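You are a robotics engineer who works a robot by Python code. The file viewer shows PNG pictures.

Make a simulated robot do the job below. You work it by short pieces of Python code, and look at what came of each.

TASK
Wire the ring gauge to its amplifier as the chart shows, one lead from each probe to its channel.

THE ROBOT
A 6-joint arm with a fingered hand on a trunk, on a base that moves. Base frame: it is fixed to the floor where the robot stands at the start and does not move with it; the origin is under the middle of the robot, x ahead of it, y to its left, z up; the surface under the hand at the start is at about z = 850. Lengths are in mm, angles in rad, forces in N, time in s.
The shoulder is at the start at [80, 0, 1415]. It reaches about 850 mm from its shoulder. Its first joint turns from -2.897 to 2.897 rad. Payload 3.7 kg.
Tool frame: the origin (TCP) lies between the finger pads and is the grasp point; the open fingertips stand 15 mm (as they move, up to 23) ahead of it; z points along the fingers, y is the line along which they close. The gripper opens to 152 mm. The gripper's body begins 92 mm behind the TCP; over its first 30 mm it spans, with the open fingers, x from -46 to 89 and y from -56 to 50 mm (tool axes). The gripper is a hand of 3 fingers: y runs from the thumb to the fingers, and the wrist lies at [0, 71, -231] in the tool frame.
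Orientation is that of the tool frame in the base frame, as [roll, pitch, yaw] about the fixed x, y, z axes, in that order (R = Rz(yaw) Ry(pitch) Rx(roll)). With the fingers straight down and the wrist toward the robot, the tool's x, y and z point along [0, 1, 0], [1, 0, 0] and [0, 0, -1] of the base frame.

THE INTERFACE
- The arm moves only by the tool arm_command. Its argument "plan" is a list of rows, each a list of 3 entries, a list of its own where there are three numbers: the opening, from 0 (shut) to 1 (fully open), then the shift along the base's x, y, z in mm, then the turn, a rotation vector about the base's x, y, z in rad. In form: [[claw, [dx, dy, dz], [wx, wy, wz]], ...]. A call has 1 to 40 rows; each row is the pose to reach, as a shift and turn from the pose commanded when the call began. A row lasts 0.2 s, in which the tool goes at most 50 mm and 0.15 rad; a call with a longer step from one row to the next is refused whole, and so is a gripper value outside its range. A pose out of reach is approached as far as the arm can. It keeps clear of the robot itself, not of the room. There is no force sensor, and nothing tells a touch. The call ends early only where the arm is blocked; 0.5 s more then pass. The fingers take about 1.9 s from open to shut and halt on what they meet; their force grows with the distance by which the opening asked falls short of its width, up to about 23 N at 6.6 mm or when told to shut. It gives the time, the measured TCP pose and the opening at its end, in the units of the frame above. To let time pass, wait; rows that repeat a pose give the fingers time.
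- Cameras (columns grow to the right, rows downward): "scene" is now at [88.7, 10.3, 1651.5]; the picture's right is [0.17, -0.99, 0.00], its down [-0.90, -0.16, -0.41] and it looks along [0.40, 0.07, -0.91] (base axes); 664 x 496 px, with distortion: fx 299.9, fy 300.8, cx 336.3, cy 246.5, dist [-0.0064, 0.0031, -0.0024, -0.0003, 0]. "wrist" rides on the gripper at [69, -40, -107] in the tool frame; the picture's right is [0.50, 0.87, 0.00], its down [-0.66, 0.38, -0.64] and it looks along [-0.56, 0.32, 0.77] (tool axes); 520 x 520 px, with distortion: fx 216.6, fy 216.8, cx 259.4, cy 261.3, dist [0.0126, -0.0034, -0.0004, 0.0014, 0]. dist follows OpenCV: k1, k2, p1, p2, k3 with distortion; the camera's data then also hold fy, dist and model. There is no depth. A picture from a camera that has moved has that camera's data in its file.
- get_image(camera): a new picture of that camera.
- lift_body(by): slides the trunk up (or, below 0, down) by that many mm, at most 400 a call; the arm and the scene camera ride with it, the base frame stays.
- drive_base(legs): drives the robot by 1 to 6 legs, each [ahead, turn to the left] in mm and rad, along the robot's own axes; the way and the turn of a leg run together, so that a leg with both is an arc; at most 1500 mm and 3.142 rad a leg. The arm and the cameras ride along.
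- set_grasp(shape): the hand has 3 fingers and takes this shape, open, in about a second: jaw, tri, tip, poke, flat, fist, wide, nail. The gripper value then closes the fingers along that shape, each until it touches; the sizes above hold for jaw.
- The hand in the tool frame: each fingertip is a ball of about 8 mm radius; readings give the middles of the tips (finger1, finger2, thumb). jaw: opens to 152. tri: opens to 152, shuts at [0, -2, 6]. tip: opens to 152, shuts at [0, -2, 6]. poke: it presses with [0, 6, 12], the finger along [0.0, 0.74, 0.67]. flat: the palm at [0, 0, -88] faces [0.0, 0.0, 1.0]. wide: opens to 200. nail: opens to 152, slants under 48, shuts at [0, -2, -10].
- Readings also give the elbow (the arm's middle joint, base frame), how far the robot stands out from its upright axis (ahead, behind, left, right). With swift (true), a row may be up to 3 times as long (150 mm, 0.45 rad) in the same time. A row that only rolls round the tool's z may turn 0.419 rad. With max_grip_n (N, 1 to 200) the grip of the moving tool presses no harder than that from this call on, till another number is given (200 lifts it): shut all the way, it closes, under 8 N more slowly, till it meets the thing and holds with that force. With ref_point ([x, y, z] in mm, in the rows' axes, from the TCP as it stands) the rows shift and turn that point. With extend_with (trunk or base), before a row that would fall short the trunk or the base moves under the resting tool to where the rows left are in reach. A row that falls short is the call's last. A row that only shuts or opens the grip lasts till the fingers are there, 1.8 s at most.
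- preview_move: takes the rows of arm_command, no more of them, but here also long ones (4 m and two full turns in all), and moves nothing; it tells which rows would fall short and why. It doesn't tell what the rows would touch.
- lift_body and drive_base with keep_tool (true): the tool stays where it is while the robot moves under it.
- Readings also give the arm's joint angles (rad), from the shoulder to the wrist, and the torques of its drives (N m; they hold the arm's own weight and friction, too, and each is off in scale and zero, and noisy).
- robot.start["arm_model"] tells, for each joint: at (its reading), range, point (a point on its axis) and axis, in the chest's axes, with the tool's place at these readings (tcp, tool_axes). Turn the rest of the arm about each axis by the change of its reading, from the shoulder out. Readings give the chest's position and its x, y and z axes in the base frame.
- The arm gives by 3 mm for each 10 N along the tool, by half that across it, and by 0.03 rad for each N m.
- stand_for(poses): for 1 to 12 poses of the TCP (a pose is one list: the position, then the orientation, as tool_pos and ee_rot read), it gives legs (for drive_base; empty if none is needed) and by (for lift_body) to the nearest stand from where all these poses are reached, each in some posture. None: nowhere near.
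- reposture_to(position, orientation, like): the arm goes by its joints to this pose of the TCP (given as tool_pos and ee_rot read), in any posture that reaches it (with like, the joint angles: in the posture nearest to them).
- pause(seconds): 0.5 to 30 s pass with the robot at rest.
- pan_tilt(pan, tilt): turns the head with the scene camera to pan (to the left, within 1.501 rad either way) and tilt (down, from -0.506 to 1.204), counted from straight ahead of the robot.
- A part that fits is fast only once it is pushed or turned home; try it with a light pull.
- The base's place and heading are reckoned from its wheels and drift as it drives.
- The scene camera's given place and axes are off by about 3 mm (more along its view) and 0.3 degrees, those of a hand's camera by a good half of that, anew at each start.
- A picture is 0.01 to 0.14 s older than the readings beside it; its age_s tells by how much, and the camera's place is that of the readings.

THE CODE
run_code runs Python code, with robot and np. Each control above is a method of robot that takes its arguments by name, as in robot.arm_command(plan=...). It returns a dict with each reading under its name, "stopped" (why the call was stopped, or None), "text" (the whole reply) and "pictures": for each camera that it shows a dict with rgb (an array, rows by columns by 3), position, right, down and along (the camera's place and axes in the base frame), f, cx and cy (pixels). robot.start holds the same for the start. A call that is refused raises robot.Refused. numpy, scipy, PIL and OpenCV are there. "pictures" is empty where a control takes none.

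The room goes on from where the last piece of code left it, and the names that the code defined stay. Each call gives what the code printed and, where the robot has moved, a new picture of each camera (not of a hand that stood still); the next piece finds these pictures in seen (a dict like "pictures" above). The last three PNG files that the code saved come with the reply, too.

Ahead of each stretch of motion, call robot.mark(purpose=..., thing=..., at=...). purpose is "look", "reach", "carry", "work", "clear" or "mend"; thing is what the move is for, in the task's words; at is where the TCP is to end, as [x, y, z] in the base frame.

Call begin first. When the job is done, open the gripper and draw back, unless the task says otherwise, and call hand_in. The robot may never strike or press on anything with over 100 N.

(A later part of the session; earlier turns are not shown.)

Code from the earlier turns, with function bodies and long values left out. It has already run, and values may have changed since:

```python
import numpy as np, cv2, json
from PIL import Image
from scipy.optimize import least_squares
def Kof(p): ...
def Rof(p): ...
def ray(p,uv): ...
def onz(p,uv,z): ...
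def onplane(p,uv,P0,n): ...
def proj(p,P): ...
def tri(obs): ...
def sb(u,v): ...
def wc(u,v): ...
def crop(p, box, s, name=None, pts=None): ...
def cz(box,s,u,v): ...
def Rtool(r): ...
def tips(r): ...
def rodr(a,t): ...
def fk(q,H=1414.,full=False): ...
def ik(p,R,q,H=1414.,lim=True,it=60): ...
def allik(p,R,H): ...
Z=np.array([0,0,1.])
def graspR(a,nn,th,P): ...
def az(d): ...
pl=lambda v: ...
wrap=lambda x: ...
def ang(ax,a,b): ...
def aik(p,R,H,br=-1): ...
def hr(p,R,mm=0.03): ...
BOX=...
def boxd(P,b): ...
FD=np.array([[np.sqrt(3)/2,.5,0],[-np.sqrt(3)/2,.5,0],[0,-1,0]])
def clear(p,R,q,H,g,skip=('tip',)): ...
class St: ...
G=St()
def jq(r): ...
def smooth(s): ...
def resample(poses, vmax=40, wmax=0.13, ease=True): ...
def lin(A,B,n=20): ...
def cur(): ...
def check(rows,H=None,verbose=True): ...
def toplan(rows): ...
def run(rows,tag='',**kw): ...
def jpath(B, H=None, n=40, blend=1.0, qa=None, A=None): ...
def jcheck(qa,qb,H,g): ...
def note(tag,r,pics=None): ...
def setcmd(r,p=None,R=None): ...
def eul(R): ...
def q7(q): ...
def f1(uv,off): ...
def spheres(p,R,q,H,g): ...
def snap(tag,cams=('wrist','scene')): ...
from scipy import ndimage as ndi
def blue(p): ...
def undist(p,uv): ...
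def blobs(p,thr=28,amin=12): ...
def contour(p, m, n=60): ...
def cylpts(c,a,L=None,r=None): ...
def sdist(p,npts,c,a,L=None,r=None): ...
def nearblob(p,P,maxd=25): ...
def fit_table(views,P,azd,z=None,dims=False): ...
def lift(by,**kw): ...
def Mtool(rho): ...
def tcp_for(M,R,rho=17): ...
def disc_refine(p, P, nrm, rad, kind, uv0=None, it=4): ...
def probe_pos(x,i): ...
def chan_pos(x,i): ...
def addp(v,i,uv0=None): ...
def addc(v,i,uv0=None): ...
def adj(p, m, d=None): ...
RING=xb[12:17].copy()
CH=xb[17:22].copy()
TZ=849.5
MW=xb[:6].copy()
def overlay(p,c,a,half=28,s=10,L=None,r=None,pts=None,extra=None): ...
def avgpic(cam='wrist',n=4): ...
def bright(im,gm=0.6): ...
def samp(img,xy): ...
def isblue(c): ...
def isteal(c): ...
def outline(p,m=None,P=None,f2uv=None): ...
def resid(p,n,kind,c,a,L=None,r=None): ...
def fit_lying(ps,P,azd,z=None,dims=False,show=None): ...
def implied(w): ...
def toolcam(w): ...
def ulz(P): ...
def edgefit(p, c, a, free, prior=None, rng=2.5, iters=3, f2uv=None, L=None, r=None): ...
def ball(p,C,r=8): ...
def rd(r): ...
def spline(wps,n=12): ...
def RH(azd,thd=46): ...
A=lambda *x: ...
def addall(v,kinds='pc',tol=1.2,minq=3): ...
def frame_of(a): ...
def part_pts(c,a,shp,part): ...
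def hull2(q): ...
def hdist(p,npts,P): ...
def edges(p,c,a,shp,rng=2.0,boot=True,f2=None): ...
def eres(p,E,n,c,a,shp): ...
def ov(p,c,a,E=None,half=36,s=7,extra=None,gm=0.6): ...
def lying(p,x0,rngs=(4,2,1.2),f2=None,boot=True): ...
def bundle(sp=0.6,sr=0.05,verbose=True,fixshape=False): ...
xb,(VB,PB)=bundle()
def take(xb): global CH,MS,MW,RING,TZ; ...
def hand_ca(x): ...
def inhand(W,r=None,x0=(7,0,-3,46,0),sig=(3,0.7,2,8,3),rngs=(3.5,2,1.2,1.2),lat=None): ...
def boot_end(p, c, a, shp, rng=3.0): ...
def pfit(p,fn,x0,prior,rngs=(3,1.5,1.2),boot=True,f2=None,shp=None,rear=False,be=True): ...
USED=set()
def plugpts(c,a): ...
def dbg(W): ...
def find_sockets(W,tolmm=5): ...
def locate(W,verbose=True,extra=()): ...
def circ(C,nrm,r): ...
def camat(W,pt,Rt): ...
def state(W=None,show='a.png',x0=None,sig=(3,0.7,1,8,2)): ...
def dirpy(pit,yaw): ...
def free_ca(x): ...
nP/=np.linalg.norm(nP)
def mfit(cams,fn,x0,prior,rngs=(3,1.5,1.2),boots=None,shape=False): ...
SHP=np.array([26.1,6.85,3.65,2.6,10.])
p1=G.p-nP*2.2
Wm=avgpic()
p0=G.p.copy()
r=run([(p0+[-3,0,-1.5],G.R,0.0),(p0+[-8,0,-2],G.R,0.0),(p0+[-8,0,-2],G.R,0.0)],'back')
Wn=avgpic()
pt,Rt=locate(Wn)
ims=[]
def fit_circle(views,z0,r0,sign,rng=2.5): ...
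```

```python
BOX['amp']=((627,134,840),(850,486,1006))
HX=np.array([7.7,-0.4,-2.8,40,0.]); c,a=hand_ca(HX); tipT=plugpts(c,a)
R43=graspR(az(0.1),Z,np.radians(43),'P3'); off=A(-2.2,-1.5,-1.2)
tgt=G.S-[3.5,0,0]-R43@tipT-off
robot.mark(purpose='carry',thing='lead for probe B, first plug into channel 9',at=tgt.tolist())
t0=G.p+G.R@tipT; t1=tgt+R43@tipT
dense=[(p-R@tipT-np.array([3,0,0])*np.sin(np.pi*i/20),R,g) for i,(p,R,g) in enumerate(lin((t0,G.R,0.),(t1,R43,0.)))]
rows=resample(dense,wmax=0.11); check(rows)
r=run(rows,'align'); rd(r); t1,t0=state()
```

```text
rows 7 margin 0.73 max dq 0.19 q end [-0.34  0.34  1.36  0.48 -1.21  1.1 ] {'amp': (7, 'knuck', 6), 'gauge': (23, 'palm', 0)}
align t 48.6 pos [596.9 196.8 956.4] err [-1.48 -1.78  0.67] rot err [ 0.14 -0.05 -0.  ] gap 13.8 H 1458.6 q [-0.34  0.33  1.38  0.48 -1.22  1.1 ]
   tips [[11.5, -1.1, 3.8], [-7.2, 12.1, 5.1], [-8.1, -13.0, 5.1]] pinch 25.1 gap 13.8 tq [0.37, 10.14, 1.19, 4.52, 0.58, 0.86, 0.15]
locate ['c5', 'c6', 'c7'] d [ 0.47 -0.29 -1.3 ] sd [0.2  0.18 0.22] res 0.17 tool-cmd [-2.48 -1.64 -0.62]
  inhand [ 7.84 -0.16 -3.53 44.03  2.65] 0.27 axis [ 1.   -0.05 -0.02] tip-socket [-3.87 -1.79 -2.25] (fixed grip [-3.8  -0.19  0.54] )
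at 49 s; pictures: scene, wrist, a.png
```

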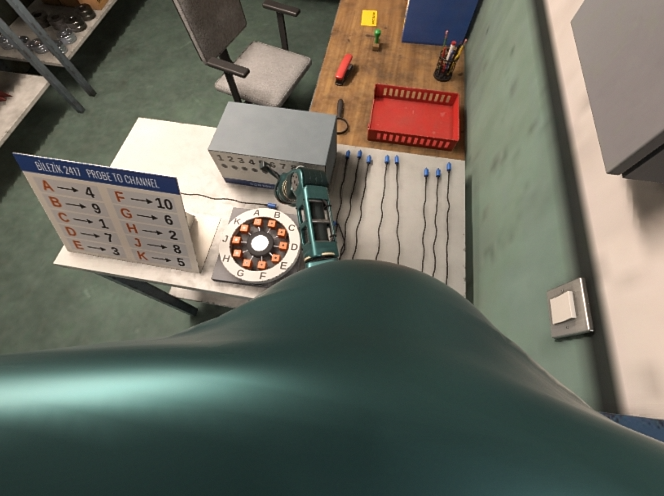

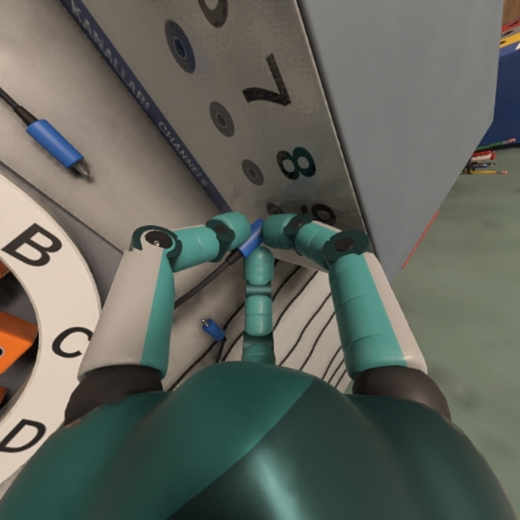

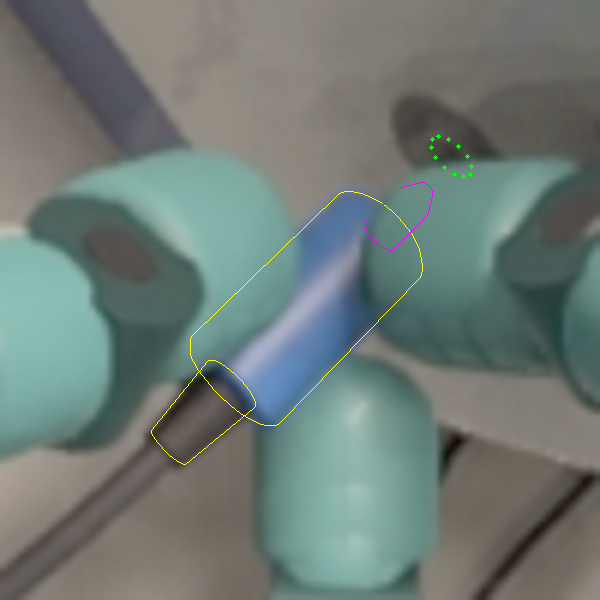

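```python
Wo=G.W; ims=[]
hx=np.array([7.8,-0.35,-2.9,41.5,0.7]); c,a=hand_ca(hx)
for W in (Wm,Wn,Wo): ims.append(ov(toolcam(W),c,a,half=28,s=10,gm=0.5))
Image.fromarray(np.hstack(ims)).save('a.png')
for W in (Wm,Wn,Wo):
    x,e,c,a,im=inhand(W,x0=hx,sig=(3,0.3,2,8,0.7),lat=-0.35); print(x,round(e,2),ulz(plugpts(c,a)),G.be, G.pt+G.Rt@plugpts(c,a)-G.S)
```

```text
[ 7.73 -0.44 -2.87 39.5  -0.34] 0.16 [12.87 -0.61 26.84] (array([227.44, 262.65]), np.float64(-1.3484765669825836), 1) [-3.75  0.02  0.73]
[ 7.63 -0.28 -3.07 40.75  0.08] 0.2 [12.2  -0.24 27.37] None [-3.88 -0.35 -0.12]
[ 7.76 -0.08 -3.64 43.18  2.14] 0.27 [10.97  1.01 28.69] (array([228.89, 260.82]), np.float64(0.3010086705413917), 2) [-3.88 -1.6  -1.93]
at 49 s; pictures: a.png
```

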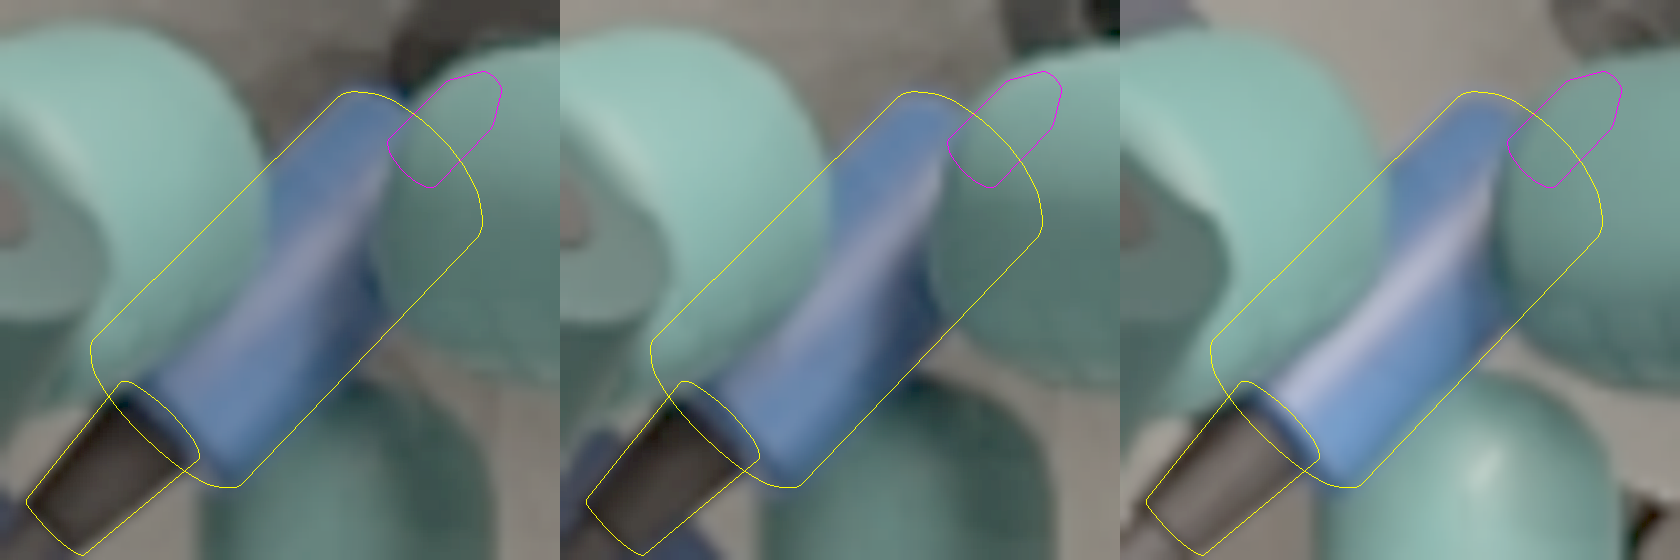

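```python
HX=np.array([7.8,-0.35,-3.0,41,0.3])
robot.mark(purpose='work',thing='push the plug into channel 9',at=(G.p+[12,0,0]).tolist())
p0=G.p.copy()
r=run([(p0+[2.5,0.45,0.3],G.R,G.g),(p0+[5.2,0.45,0.3],G.R,G.g),(p0+[7.8,0.45,0.3],G.R,G.g)],'in'); rd(r); t1,t0=state(sig=(3,0.3,2,8,0.5))
Wp=G.W; c,a=hand_ca(HX)
Image.fromarray(np.hstack([ov(toolcam(W),c,a,half=40,s=9,gm=0.55) for W in (Wo,Wp)])).save('a.png')
```

```text
in t 49.7 pos [605.2 199.  957.1] err [-0.98 -0.03  1.07] rot err [ 0.07 -0.03 -0.03] gap 4.6 H 1458.6 q [-0.33  0.36  1.33  0.48 -1.21  1.09]
   tips [[8.6, 0.1, 6.3], [-5.7, 8.7, 6.1], [-5.0, -9.3, 6.1]] pinch 18.1 gap 4.6 tq [0.42, 9.82, 1.69, 4.92, 0.61, 0.87, 0.12]
locate ['c5', 'c6', 'c7'] d [-0.44 -0.23  0.35] sd [0.19 0.18 0.2 ] res 0.12 tool-cmd [-2.44 -1.29 -0.92]
  inhand [ 7.8  -0.35 -3.   41.    0.3 ] 9.0 axis [ 1.   -0.    0.04] tip-socket [ 4.15  0.47 -0.11] (fixed grip [ 4.15  0.47 -0.11] )
at 50 s; pictures: scene, wrist, a.png
```

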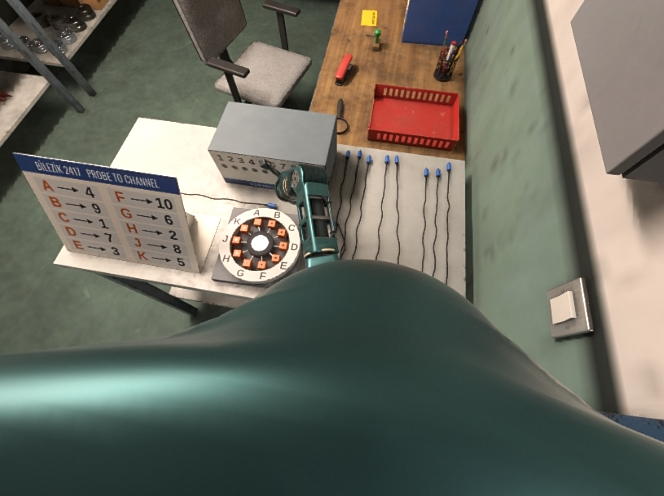

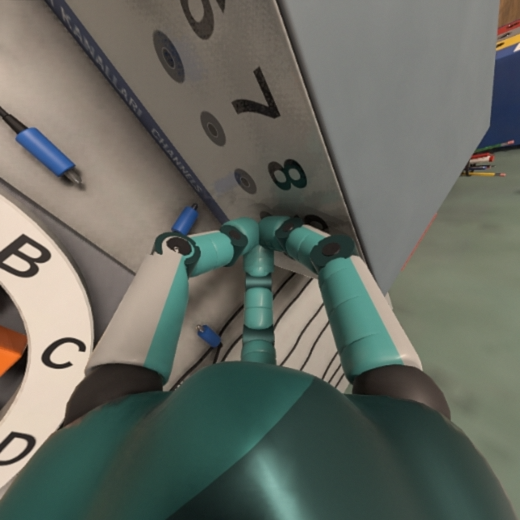

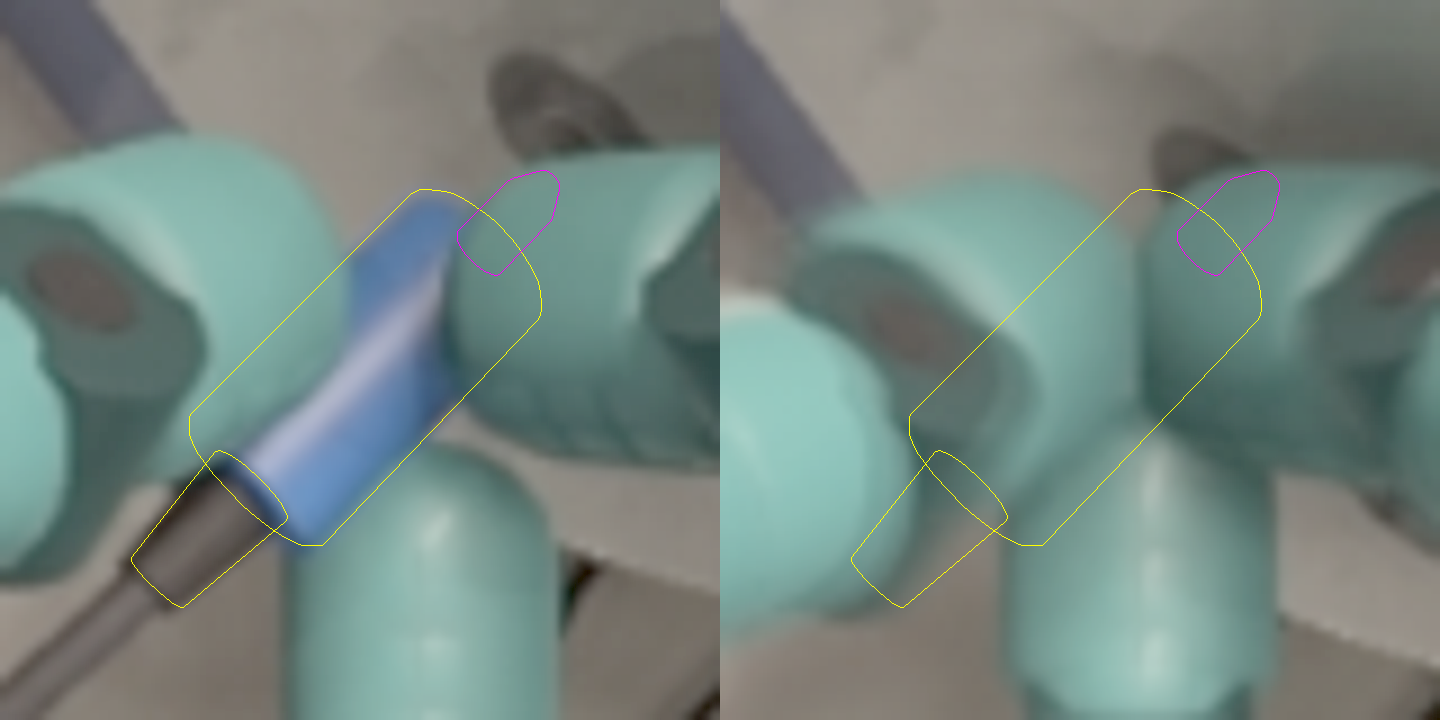

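```python
Wq=avgpic(); pt,Rt=locate(Wq); cam=camat(Wq,pt,Rt); Sq=avgpic('scene')
for b in blobs(Wq):
    if b['area']<900: print(b['uv'],b['area'],onz(cam,b['uv'],TZ+6.9))
crop(Wq,(130,170,270,390),5,'a.png'); crop(Sq,(240,150,380,280),7,'b.png')
```

```text
locate ['c5', 'c6', 'c7'] d [-0.46 -0.21  0.32] sd [0.19 0.18 0.2 ] res 0.12 tool-cmd [-2.46 -1.27 -0.95]
[507.22  55.7 ] 265 [1669.97  -65.72  856.62]
[506.61 106.25] 783 [1734.22 -242.09  856.62]
[491.63 137.96] 139 [1583.94 -271.16  856.62]
[517.21 138.67] 24 [1995.75 -510.8   856.62]
[185.13 220.49] 394 [600.42 214.31 856.62]
[209.45 336.36] 196 [532.3  102.34 856.62]
at 50 s; pictures: a.png, b.png
```

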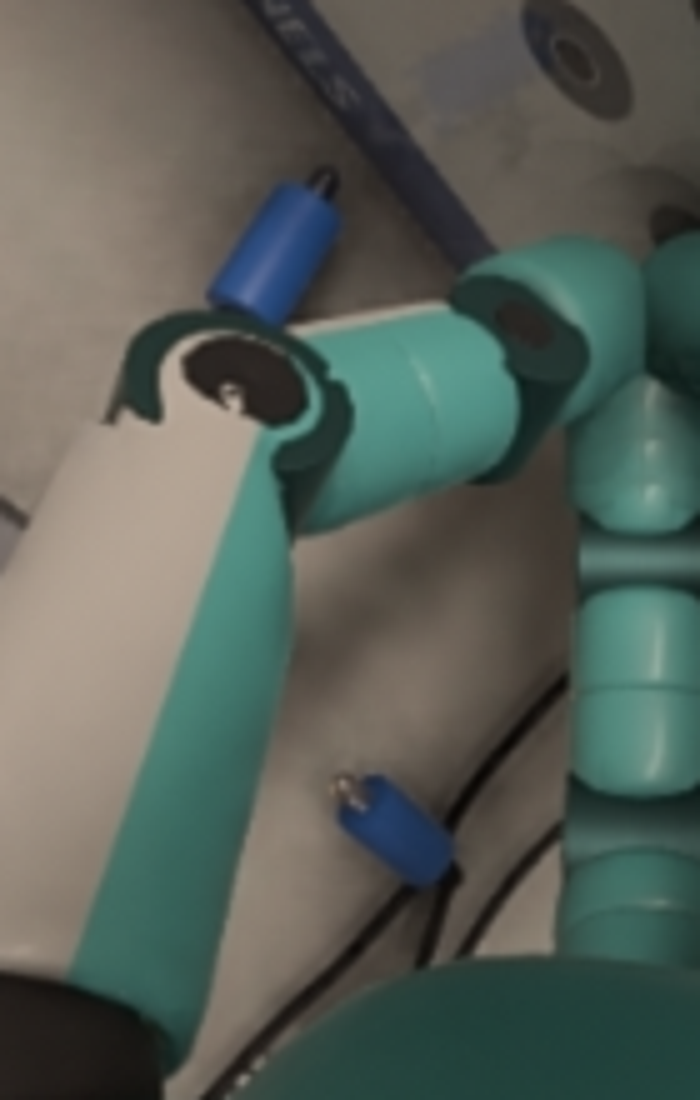

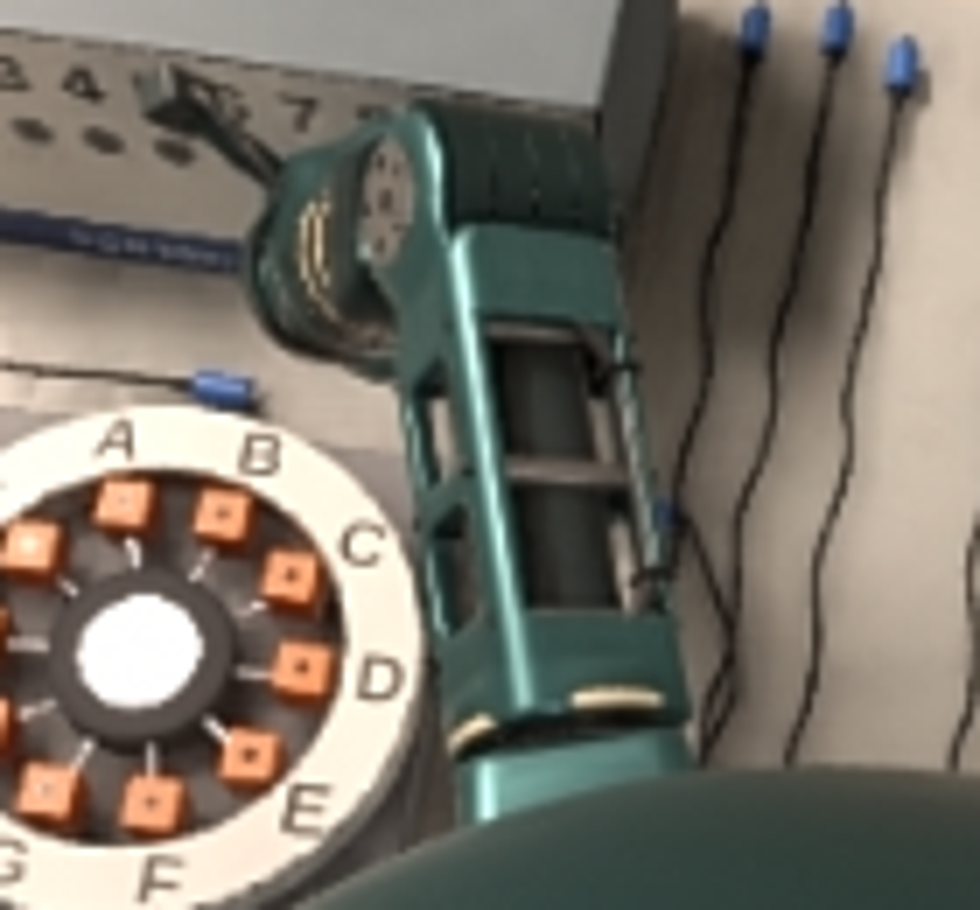

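```python
def lying(p,x0,rngs=(4,2,1.2),f2=None,boot=True):
    fn=lambda x:(np.array([x[0],x[1],TZ+SHP[1]]),az(x[2]))
    x,e,E=pfit(p,fn,x0,lambda x:(x-np.array(x0))/[10,10,15],rngs,boot=boot,f2=f2,rear=True,be=False); return x,e,E,ov(p,*fn(x),E)
x,e,E,im=lying(cam,[600,214,15],boot=False); print(x,e)
x2,e2,E2,im2=lying(cam,[532,102,70],boot=False); print(x2,e2)
Image.fromarray(np.hstack([im,im2])).save('a.png')
PX=x.copy(); Rg=RH(PX[2],50); off=A(-2.2,-1.4,-1.0)
Mg=np.array([*PX[:2],TZ+6.9])-az(PX[2])*8.5
pg=tcp_for(Mg+[0,0,8],Rg,17)-off
wps=[cur(),(G.p+[-22,5,-5],RH(PX[2]*.4,46),0.12),(pg+[-6,0,30],Rg,0.17),(pg,Rg,0.17)]
rows=resample(spline(wps),vmax=22); check(rows); print(clear(pg-[0,0,9],Rg,None,G.H,0.17))
```

```text
[599.68 213.99  14.89] 0.26121613236473534
[532.67 103.28  88.23] 0.22620203129099056
rows 7 margin 0.43 max dq 0.17 q end [-0.29  0.36  0.95  0.73 -0.96  0.49] {'amp': (7, 'knuck', 0), 'table': (9, 'knuck', 6), 'gauge': (-10, 'fing', 5)}
{'amp': (7, 'knuck'), 'chart': (197, 'cam'), 'wall': (391, 'wrist'), 'table': (0, 'knuck'), 'gauge': (-11, 'fing'), 'basket': (299, 'knuck')}
at 50 s; pictures: a.png
```

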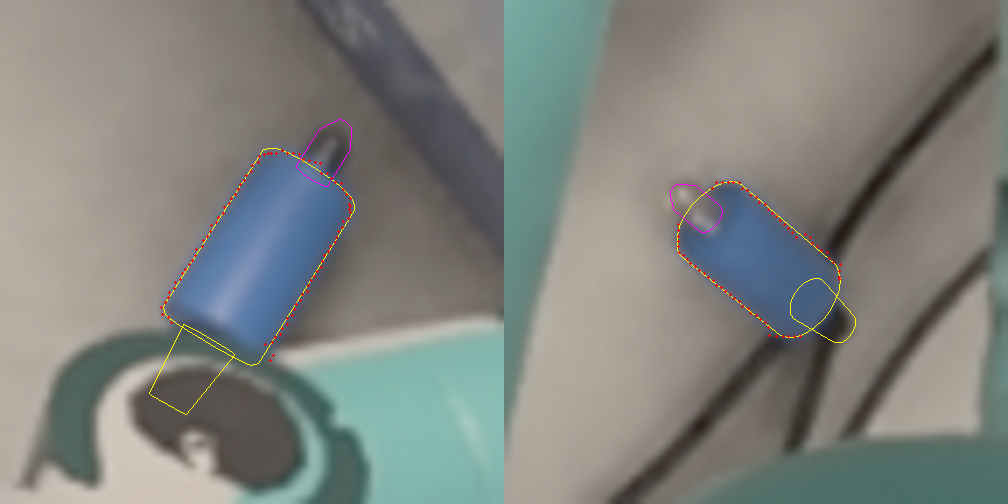

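```python
BOX.pop('gauge',None); BOX['plate']=((293,172,840),(538,420,867))
def clear(p,R,q,H,g,skip=('tip',)):
    S=[s for s in spheres(p,R,q,H,g) if s[2] not in skip]; C=np.array([s[0] for s in S]); r=np.array([s[1] for s in S]); o={}
    for k,b in BOX.items():
        d=boxd(C,b)-r; i=d.argmin(); o[k]=(round(float(d[i])),S[i][2])
    d=np.hypot(np.maximum(np.linalg.norm(C[:,:2]-RING[:2],axis=1)-118,0),np.maximum(C[:,2]-891.5,0))-r; i=d.argmin(); o['ring']=(round(float(d[i])),S[i][2])
    for kd,j in USED:
        P,ax=(probe_pos(RING,j),Z) if kd=='p' else (chan_pos(CH,j),-az(0))
        t=np.clip((C-P)@ax,0,36); d=np.linalg.norm(C-P-np.outer(t,ax),axis=1)-np.where(t<26,7,4)-r; i=d.argmin(); o[kd+str(j)]=(round(float(d[i])),S[i][2])
    return o
check(rows); print(clear(pg-[0,0,9],Rg,None,G.H,0.17))
robot.mark(purpose='mend',thing='fallen plug of the lead for probe B',at=(pg-[0,0,8]).tolist())
r=run(rows,'hover'); rd(r); Wr=avgpic(); pt,Rt=locate(Wr); cam2=camat(Wr,pt,Rt)
def ly5(x): return np.array(x[:3]),dirpy(x[3],x[4])
x,sd,D=mfit([cam,cam2],ly5,[*PX[:2],TZ+7.5,-3,PX[2]],lambda x:np.r_[(x[2]-(TZ+6.9+13*abs(np.sin(np.radians(x[3])))))/0.7,x[3]/15],boots=[False,True]); print(x,sd)
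Image.fromarray(np.hstack([ov(d[0],*ly5(x),d[1],half=40,s=9,gm=.5) for d in D])).save('a.png')
```

```text
rows 7 margin 0.43 max dq 0.17 q end [-0.29  0.36  0.95  0.73 -0.96  0.49] {'amp': (7, 'knuck', 0), 'table': (9, 'knuck', 6), 'plate': (3, 'fing', 6), 'ring': (0, 'fing', 6)}
{'amp': (7, 'knuck'), 'chart': (197, 'cam'), 'wall': (391, 'wrist'), 'table': (0, 'knuck'), 'basket': (299, 'knuck'), 'plate': (-6, 'fing'), 'ring': (-8, 'fing')}
hover t 52.2 pos [594.7 211.5 876.9] err [ 0.42 -1.87  0.72] rot err [0.07 0.04 0.08] gap 25.7 H 1459.0 q [-0.28  0.36  0.95  0.73 -0.97  0.48]
   tips [[21.0, 0.7, 5.7], [-11.2, 18.2, 6.1], [-9.7, -16.8, 5.7]] pinch 35.1 gap 25.7 tq [-0.77, 8.26, 1.66, 2.32, 0.81, -0.67, 0.13]
locate ['c6', 'c7'] d [ 0.35  0.75 -2.29] sd [0.26 0.14 0.16] res 0.13 tool-cmd [ 2.11 -3.09 -1.  ]
[599.22 214.28 857.92 -14.44  10.73] [0.14 0.09 0.26 1.22 0.71]
at 52 s; pictures: scene, wrist, a.png
```

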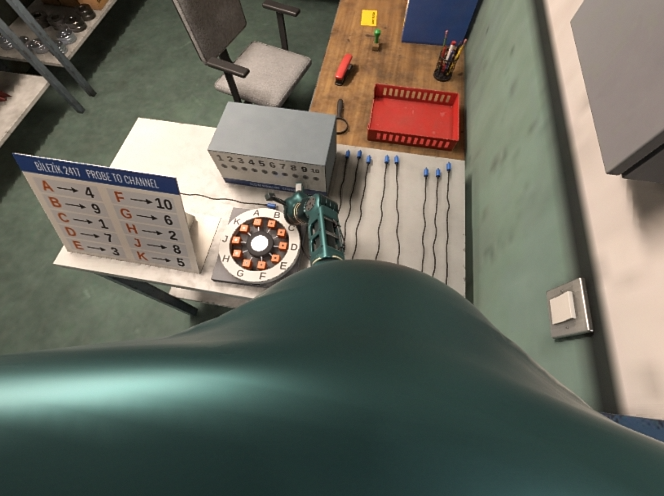

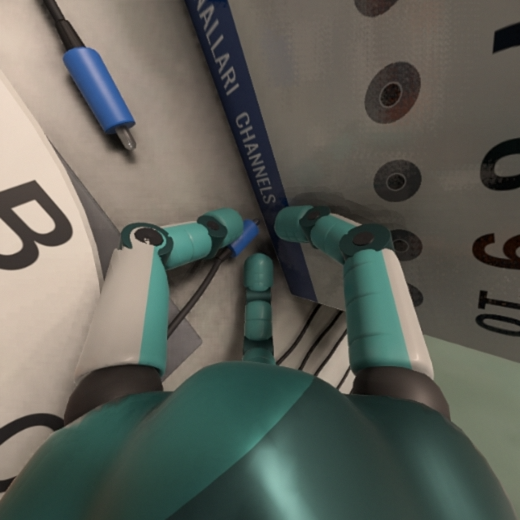

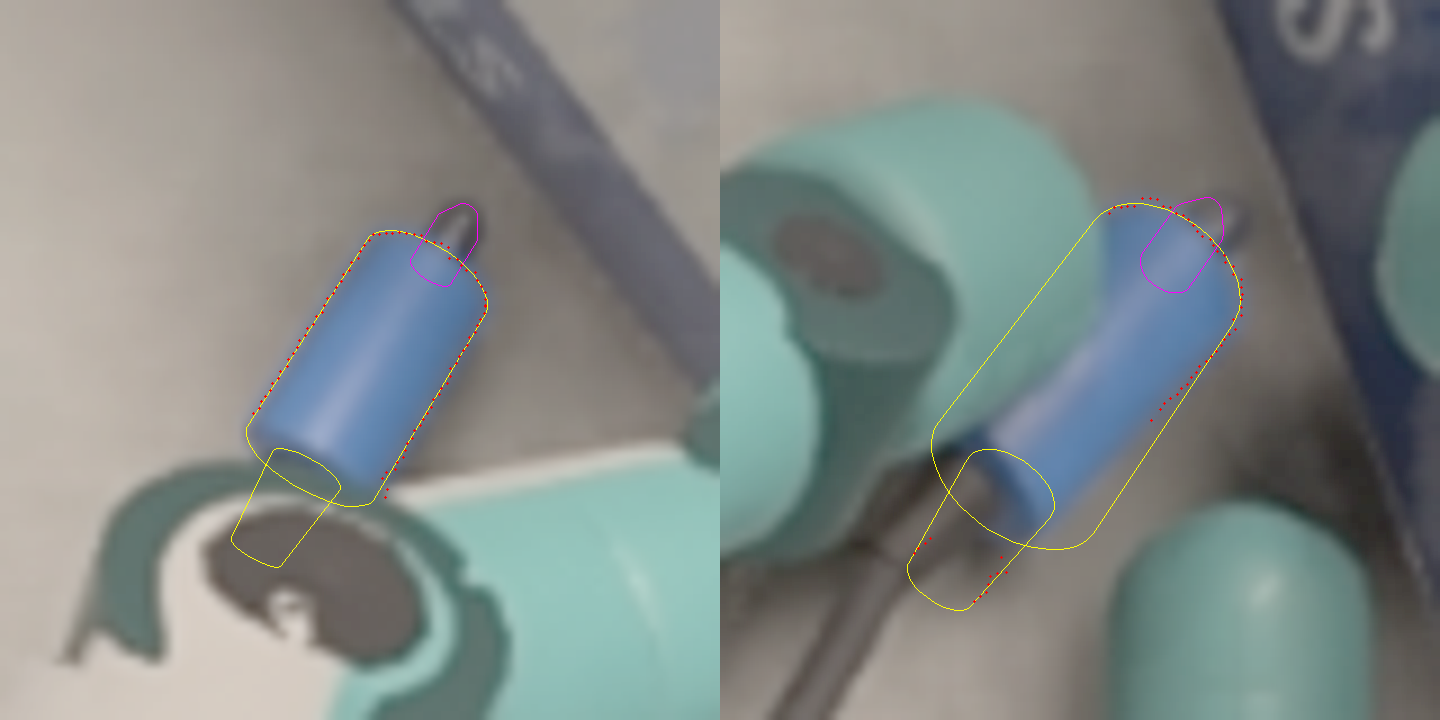

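```python
def RH(azd,thd=46): return graspR(az(azd),Z,np.radians(thd),'P3')
for p_,a_ in [((346,-50),180),((346,93),180),((348,-124),180)]:
    for t_ in (46,50,54): print(p_,t_,aik(tcp_for((*p_,857),RH(a_,t_)),RH(a_,t_),G.H))
c1=(G.p+[-12,-8,45],G.R,G.g); c2=(A(545,140,1000),RH(5,46),G.g)
B=(tcp_for((385,-50,930),RH(180,45)),RH(180,45),0.17)
dense=spline([cur(),c1,c2])+jpath(B,A=c2)[1:]
rows=resample(dense); check(rows)
for p,R,g in rows[::2]: print(p,R[:,2],*aik(p,R,G.H))
print(robot.preview_move(plan=toplan(rows))['text'])
```

```text
(346, -50) 46 (array([-0.03,  0.39,  0.9 , -0.58, -1.7 , -2.27]), np.float64(0.31117511068375436))
(346, -50) 50 (array([-0.03,  0.48,  0.7 , -0.58, -1.66, -2.25]), np.float64(0.21288498876729933))
(346, -50) 54 (None, np.float64(-0.0049231179124069515))
(346, 93) 46 (array([-0.36,  0.54,  0.65, -0.42, -1.75, -1.93]), np.float64(0.17661317527860432))
(346, 93) 50 (None, np.float64(-0.034527459542557606))
(346, 93) 54 (None, np.float64(-0.1970537942430326))
(348, -124) 46 (array([ 0.15,  0.42,  0.85, -0.64, -1.58, -2.4 ]), np.float64(0.33264861065499984))
(348, -124) 50 (array([ 0.15,  0.52,  0.63, -0.65, -1.54, -2.36]), np.float64(0.16683633823831656))
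(348, -124) 54 (None, np.float64(-0.05012098206865744))
rows 32 margin 0.11 max dq 0.25 q end [-0.03  0.45  1.11 -0.62 -1.89 -2.41] {'amp': (11, 'knuck', 0), 'table': (28, 'knuck', 0), 'plate': (22, 'fing', 0), 'ring': (4, 'fing', 0)}
[589.76 211.37 895.33] [ 0.74  0.2  -0.64] [-0.29  0.32  1.1   0.69 -1.04  0.56] 0.5922683796206059
[565.54 182.12 963.67] [ 0.73  0.14 -0.66] [-0.26  0.19  1.56  0.58 -1.31  0.83] 0.6963993799351487
[549.48 137.5  999.38] [ 0.73  0.06 -0.68] [-0.2   0.14  1.79  0.52 -1.49  0.93] 0.5197733407608887
[564.73 129.76 996.13] [ 0.78  0.09 -0.62] [-0.18  0.16  1.74  0.44 -1.52  0.68] 0.4889620957311993
[574.86 125.36 990.69] [ 0.8   0.15 -0.58] [-0.17  0.18  1.69  0.35 -1.55  0.42] 0.45802498979092987
[579.48 122.92 982.2 ] [ 0.79  0.22 -0.58] [-0.16  0.21  1.63  0.26 -1.58  0.17] 0.42697269384700554
[578.27 120.77 970.49] [ 0.74  0.3  -0.6 ] [-0.14  0.23  1.58  0.18 -1.61 -0.09] 0.3958212617295893
[571.09 117.19 956.16] [ 0.66  0.38 -0.65] [-0.13  0.26  1.53  0.09 -1.64 -0.34] 0.3645893465763921
[558.08 110.62 940.45] [ 0.55  0.43 -0.72] [-0.12  0.28  1.48  0.   -1.67 -0.6 ] 0.3332967645761984
[539.66  99.92 925.12] [ 0.4   0.46 -0.79] [-0.11  0.3   1.43 -0.09 -1.71 -0.86] 0.3019629919572977
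[516.66  84.48 912.19] [ 0.23  0.45 -0.86] [-0.09  0.33  1.37 -0.17 -1.74 -1.11] 0.27060561002764305
[490.28  64.26 903.65] [ 0.04  0.41 -0.91] [-0.08  0.35  1.32 -0.26 -1.77 -1.37] 0.2392389000563604
[462.05  39.76 901.23] [-0.16  0.34 -0.93] [-0.07  0.38  1.27 -0.35 -1.8  -1.63] 0.2078728138508228
[433.75  11.95 906.14] [-0.36  0.24 -0.9 ] [-0.05  0.4   1.21 -0.44 -1.83 -1.88] 0.17651242333091854
[407.26 -17.92 918.92] [-0.54  0.13 -0.83] [-0.04  0.43  1.16 -0.52 -1.86 -2.14] 0.14515779242313487
[387.   -44.66 936.44] [-0.68  0.02 -0.73] [-0.03  0.45  1.12 -0.6  -1.89 -2.37] 0.11761979702084502
every row is in reach
fingertips at the last pose, as now bent (base frame): [[363.0, -51.0, 951.0], [386.0, -34.0, 928.0], [385.0, -69.0, 929.0]]
at 52 s; pictures: scene, wrist
```

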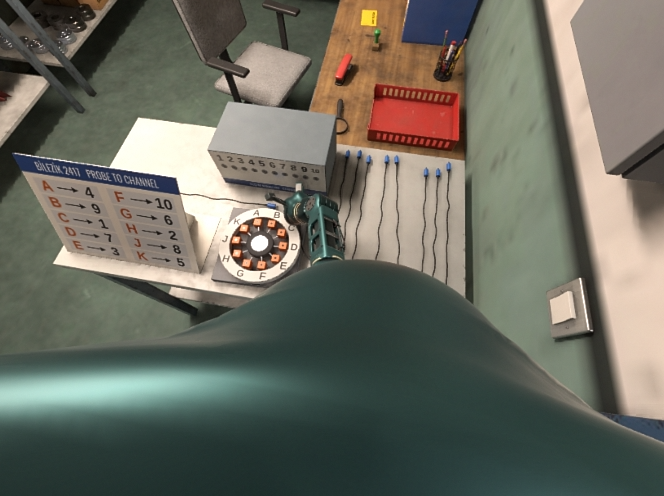

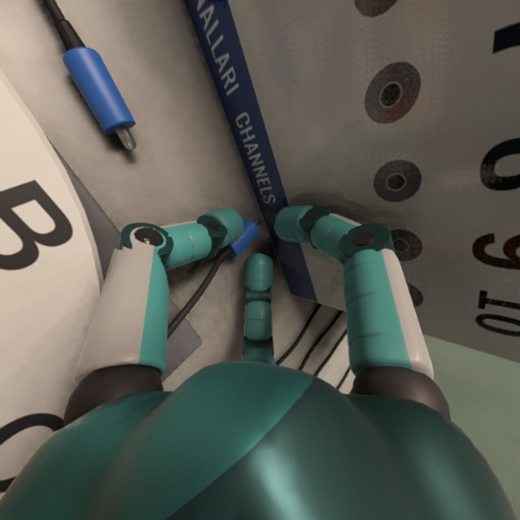

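```python
Rn=RH(180,50)
B=(tcp_for((395,-50,915),Rn),Rn,0.17)
c1=(G.p+[-12,-8,45],G.R,G.g); c2=(A(550,150,985),RH(8,46),G.g)
j=jpath(B,A=c2,blend=0.4); j=[(p+[0,0,15*np.sin(np.pi*i/40)],R,g) for i,(p,R,g) in enumerate(j)]
rows=resample(spline([cur(),c1,c2])+j[1:]); mm,dq,_=check(rows); pv=robot.preview_move(plan=toplan(rows))['text']; print(pv[:200])
robot.mark(purpose='reach',thing='near plug of a straight lead, for probe K',at=[345,-50,868])
if pv.startswith('every') and mm>0.0:
    r=run(rows,'to near4'); rd(r); Ws=avgpic(); Ss=avgpic('scene'); crop(Ss,(190,110,490,310),4,'a.png')
    cam=adj(Ws,MW)
    for b in blobs(Ws):
        if b['area']<1500: print(b['uv'],b['area'],onz(cam,b['uv'],TZ+6.9))
```

```text
rows 31 margin 0.08 max dq 0.25 q end [-0.02  0.6   0.72 -0.59 -1.78 -2.33] {'amp': (11, 'knuck', 0), 'table': (28, 'knuck', 0), 'plate': (22, 'fing', 0), 'ring': (4, 'fing', 0)}
every row is in reach
fingertips at the last pose, as now bent (base frame): [[375.0, -51.0, 938.0], [396.0, -34.0, 913.0], [395.0, -69.0, 914.0]]
to near4 t 58.8 pos [392.5 -51.4 926.2] err [-1.81 -1.4   0.62] rot err [-0.09  0.05  0.13] gap 24.8 H 1459.1 q [-0.02  0.59  0.75 -0.6  -1.78 -2.34]
   tips [[21.0, 0.7, 5.7], [-11.2, 18.2, 6.1], [-9.8, -17.7, 5.3]] pinch 36.0 gap 24.8 tq [0.25, 11.39, 2.09, 3.79, -0.48, -0.5, 0.05]
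[155.88   3.05] 136 [ 307.76 -187.21  856.62]
[185.04 120.29] 580 [ 339.56 -127.95  856.62]
[243.16 197.81] 301 [333.86 -53.16 856.62]
[280.55 245.39] 131 [326.66  18.75 856.62]
[289.09 275.26] 188 [339.86  57.64 856.62]
[302.9  288.55] 170 [333.58  93.42 856.62]
at 59 s; pictures: scene, wrist, a.png
```

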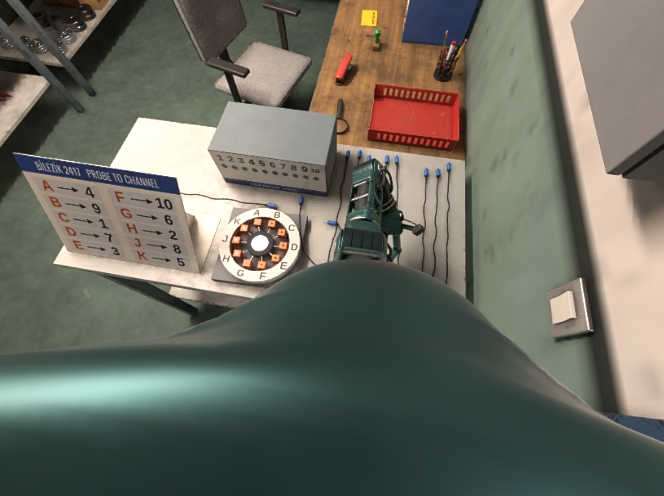

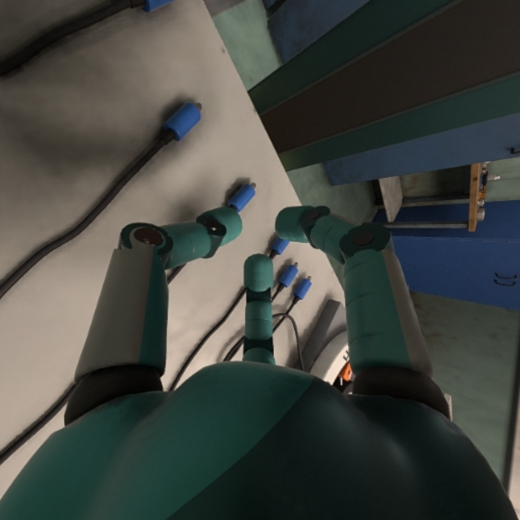

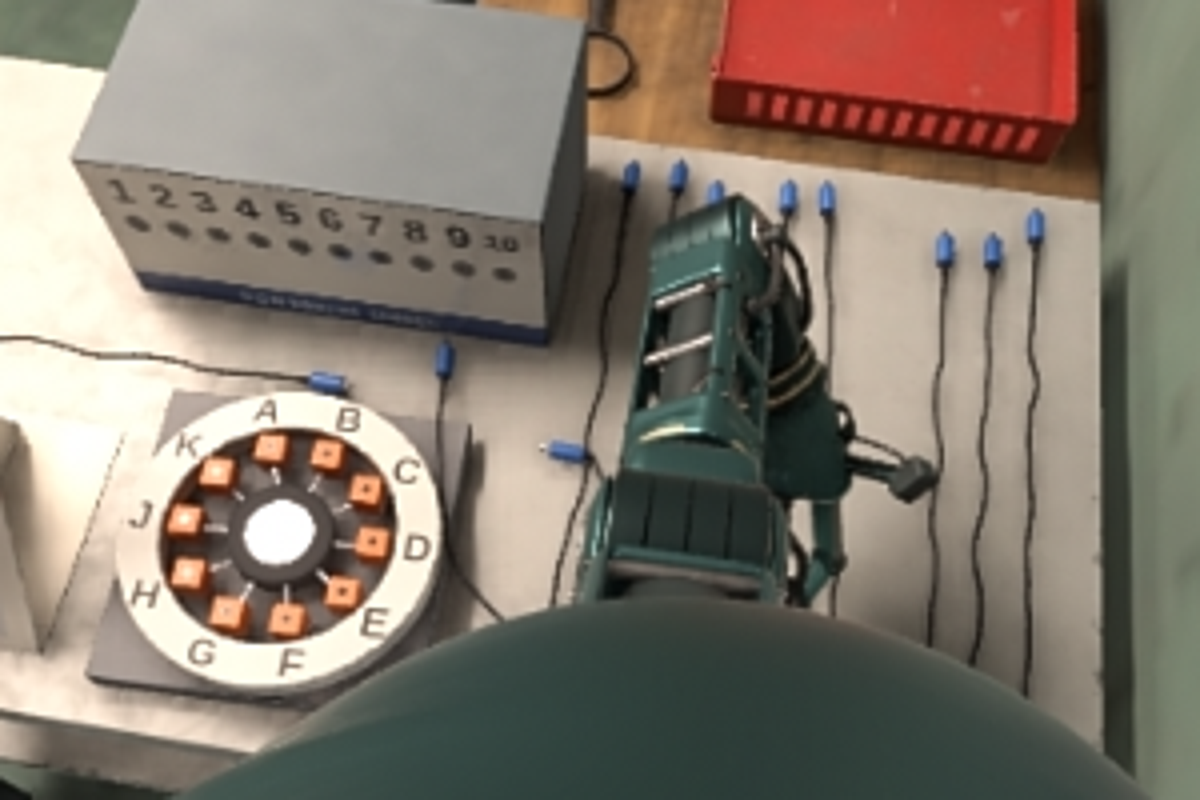

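```python
x,e,E,im=lying(cam,[334,-53,180],boot=False); print(x,e); PX=x.copy(); ims=[im]
pi_,Ri=implied(Ws); off=pi_-G.p; print(off)
lift(-35)
Rg=RH(PX[2],50); Mg=np.array([*PX[:2],TZ+6.9])-az(PX[2])*8.5
pg=tcp_for(Mg+[0,0,6],Rg,17)-off*[1,1,0.5]
rows=resample(spline([cur(),(pg+[8,0,10],Rg,0.17),(pg,Rg,0.17)]),vmax=20); check(rows)
r=run(rows,'hover'); rd(r); Wt=avgpic(); cam2=adj(Wt,MW); f2=proj(toolcam(Wt),FD[1]*21+[0,0,6])
x,e,E,im=lying(cam2,PX,f2=f2); pi_,Ri=implied(Wt); print(x,e,'M',pi_+Ri@Mtool(17),'off',pi_-G.p); ims.append(im)
Image.fromarray(np.hstack(ims)).save('a.png')
```

```text
[335.69 -54.65 180.6 ] 0.30905621818360257
[-3.08 -1.19 -0.31]
lift None [-1.91 -1.9   0.62] 1427.2 [-0.02  0.6   0.73 -0.6  -1.77 -2.33]
rows 3 margin 0.16 max dq 0.11 q end [-0.02  0.41  0.99 -0.61 -1.83 -2.38] {'table': (6, 'knuck', 2)}
hover t 60.9 pos [345.4 -54.9 874.3] err [-1.23 -1.51  0.97] rot err [ 0.37 -0.08 -0.07] gap 24.8 H 1425.1 q [-0.02  0.4   1.02 -0.61 -1.84 -2.4 ]
   tips [[21.0, 0.7, 5.7], [-11.2, 18.2, 6.1], [-9.8, -17.7, 5.3]] pinch 36.0 gap 24.8 tq [1.41, 9.16, 1.37, 3.28, -0.55, -0.54, 0.01]
[335.44 -53.86 182.39] 0.3304367190394156 M [344.68 -55.11 864.18] off [-2.6  -1.79  1.41]
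at 61 s; pictures: scene, wrist, a.png
```

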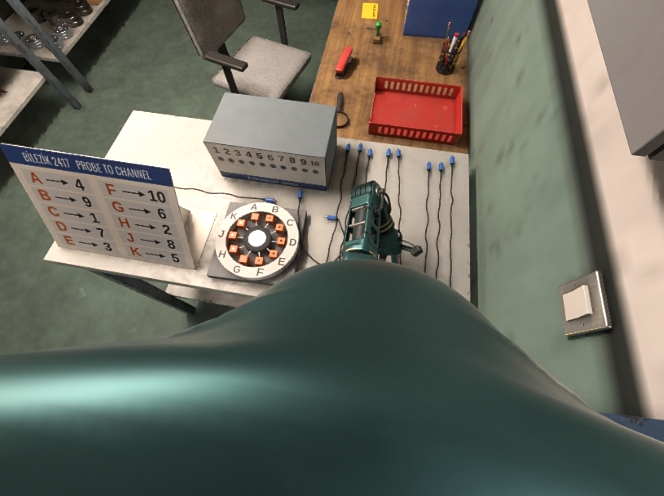

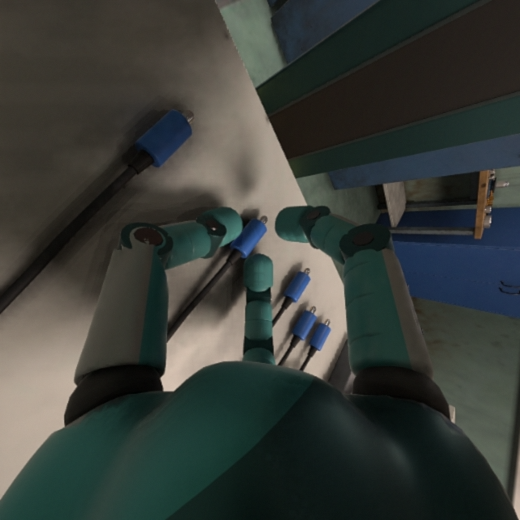

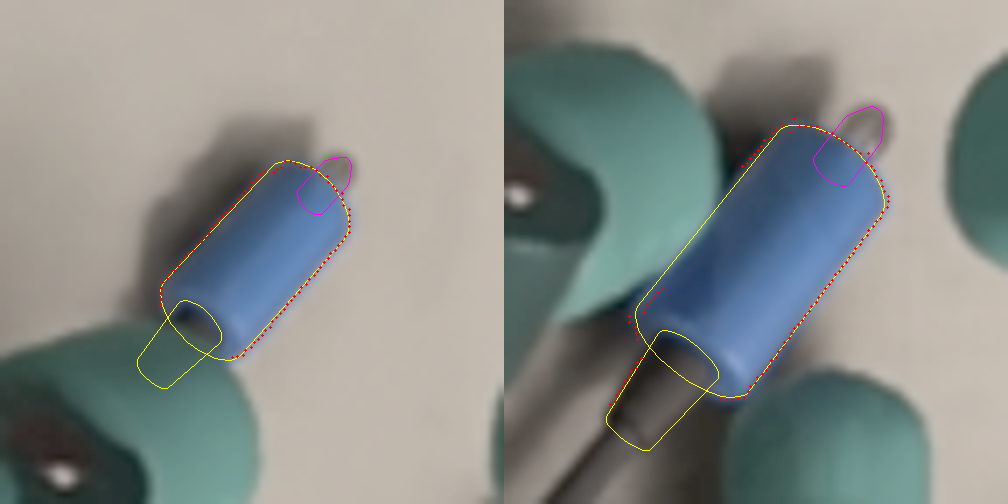

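```python
Rg2=RH(181.5,50); 
p0=G.p+A(-0.5,1.0,0)
steps=[]
for dz in (-3,-6,-9):
    r=run([(p0+[0,0,dz],Rg2,0.17)],'dz %d'%dz); rd(r); W=avgpic(n=3); pi_,Ri=implied(W); steps.append(W)
    x,e,E,im=lying(adj(W,MW),[335.5,-54,182],f2=f2); print('   plug',x,'M',pi_+Ri@Mtool(17),'tipz',(tips(r))[:,2])
Image.fromarray(np.hstack([bright(crop(w,(205,195,300,290),5.5),0.55) for w in steps])).save('a.png')
```

```text
dz -3 t 61.5 pos [344.3 -53.8 871.7] err [-1.83 -1.41  1.37] rot err [ 0.19  0.07 -0.18] gap 24.7 H 1426.4 q [-0.02  0.4   1.   -0.61 -1.83 -2.39]
   tips [[21.0, 0.7, 5.7], [-11.2, 18.2, 6.1], [-9.5, -16.7, 6.1]] pinch 35.0 gap 24.7 tq [-0.1, 8.91, 1.83, 3.29, -0.01, -0.02, 0.23]
   plug [336.14 -53.82 182.04] M [344.96 -53.38 861.07] tipz [884.12 859.27 860.44]
dz -6 t 62.2 pos [344.6 -54.3 870.4] err [-1.53 -1.91  3.07] rot err [-0.15 -0.01 -0.2 ] gap 25.9 H 1425.7 q [-0.03  0.41  0.98 -0.61 -1.82 -2.38]
   tips [[21.0, 0.7, 5.7], [-9.9, 17.8, 5.8], [-10.1, -16.3, 5.5]] pinch 34.2 gap 25.9 tq [-0.36, 8.33, 1.92, 2.18, 0.72, 0.96, 0.59]
   plug [335.92 -53.38 182.42] M [344.94 -53.75 859.88] tipz [882.79 859.04 859.16]
dz -9 t 62.9 pos [344.8 -54.6 870. ] err [-1.33 -2.21  5.67] rot err [-0.15 -0.01 -0.2 ] gap 25.5 H 1425.2 q [-0.02  0.41  0.97 -0.61 -1.81 -2.38]
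   tips [[21.0, 0.7, 5.7], [-9.1, 16.7, 5.2], [-10.1, -16.3, 5.5]] pinch 33.0 gap 25.5 tq [0.54, 6.49, 2.23, 1.98, 1.17, 2.6, 1.01]
   plug [335.95 -53.37 182.44] M [345.12 -53.96 859.48] tipz [882.39 859.66 858.76]
at 63 s; pictures: scene, wrist, a.png
```

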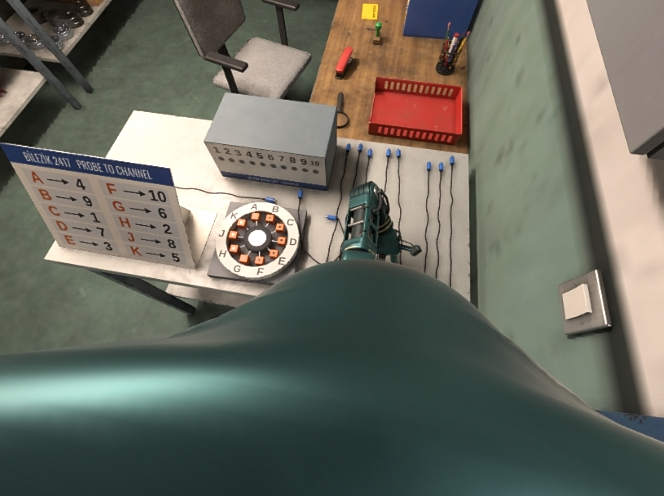

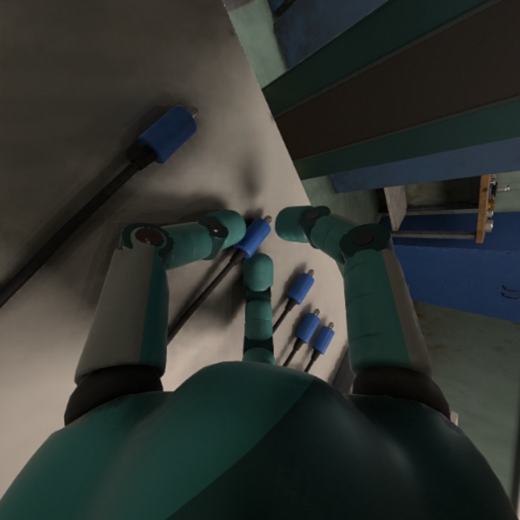

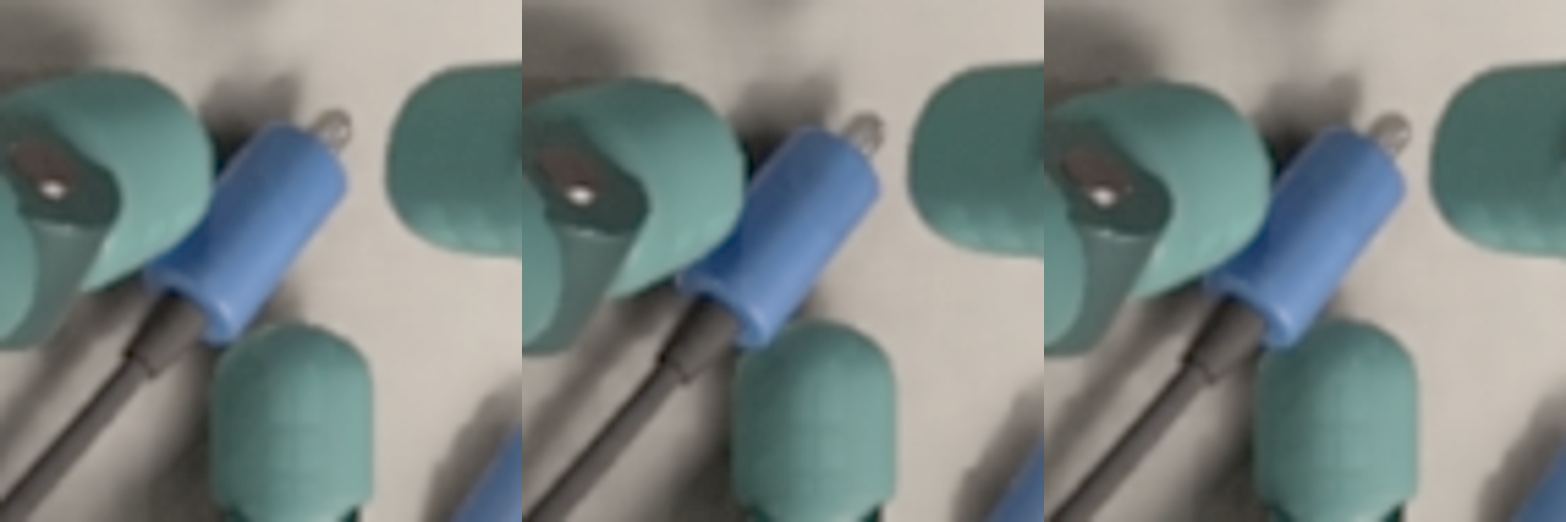

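```python
p1=G.p.copy()
r=run([(p1,G.R,0.085)]*5,'close',max_grip_n=200); rd(r); Wu=avgpic(); print('tipz',tips(r)[:,2])
x,e,c,a,im=inhand(Wu,x0=(9,0,-2.5,50,0),sig=(3,0.3,3,1,1)); print(x,round(e,2))
Image.fromarray(np.hstack([im,bright(crop(Wu,(212,202,284,274),7),0.55)])).save('a.png')
```

```text
close t 64.2 pos [345.6 -54.3 868.4] err [-0.53 -1.91  4.07] rot err [ 0.18  0.14 -0.11] gap 19.1 H 1426.1 q [-0.02  0.41  0.97 -0.61 -1.81 -2.38]
   tips [[4.1, 0.4, -2.5], [-6.2, 11.7, 4.3], [-6.6, -11.0, 3.9]] pinch 22.7 gap 19.1 tq [0.46, 7.75, 1.91, 2.06, 0.56, 1.56, 0.73]
tipz [873.18 860.92 860.82]
[ 9.8  -0.06 -4.29 45.69  1.92] 0.41
at 64 s; pictures: scene, wrist, a.png
```

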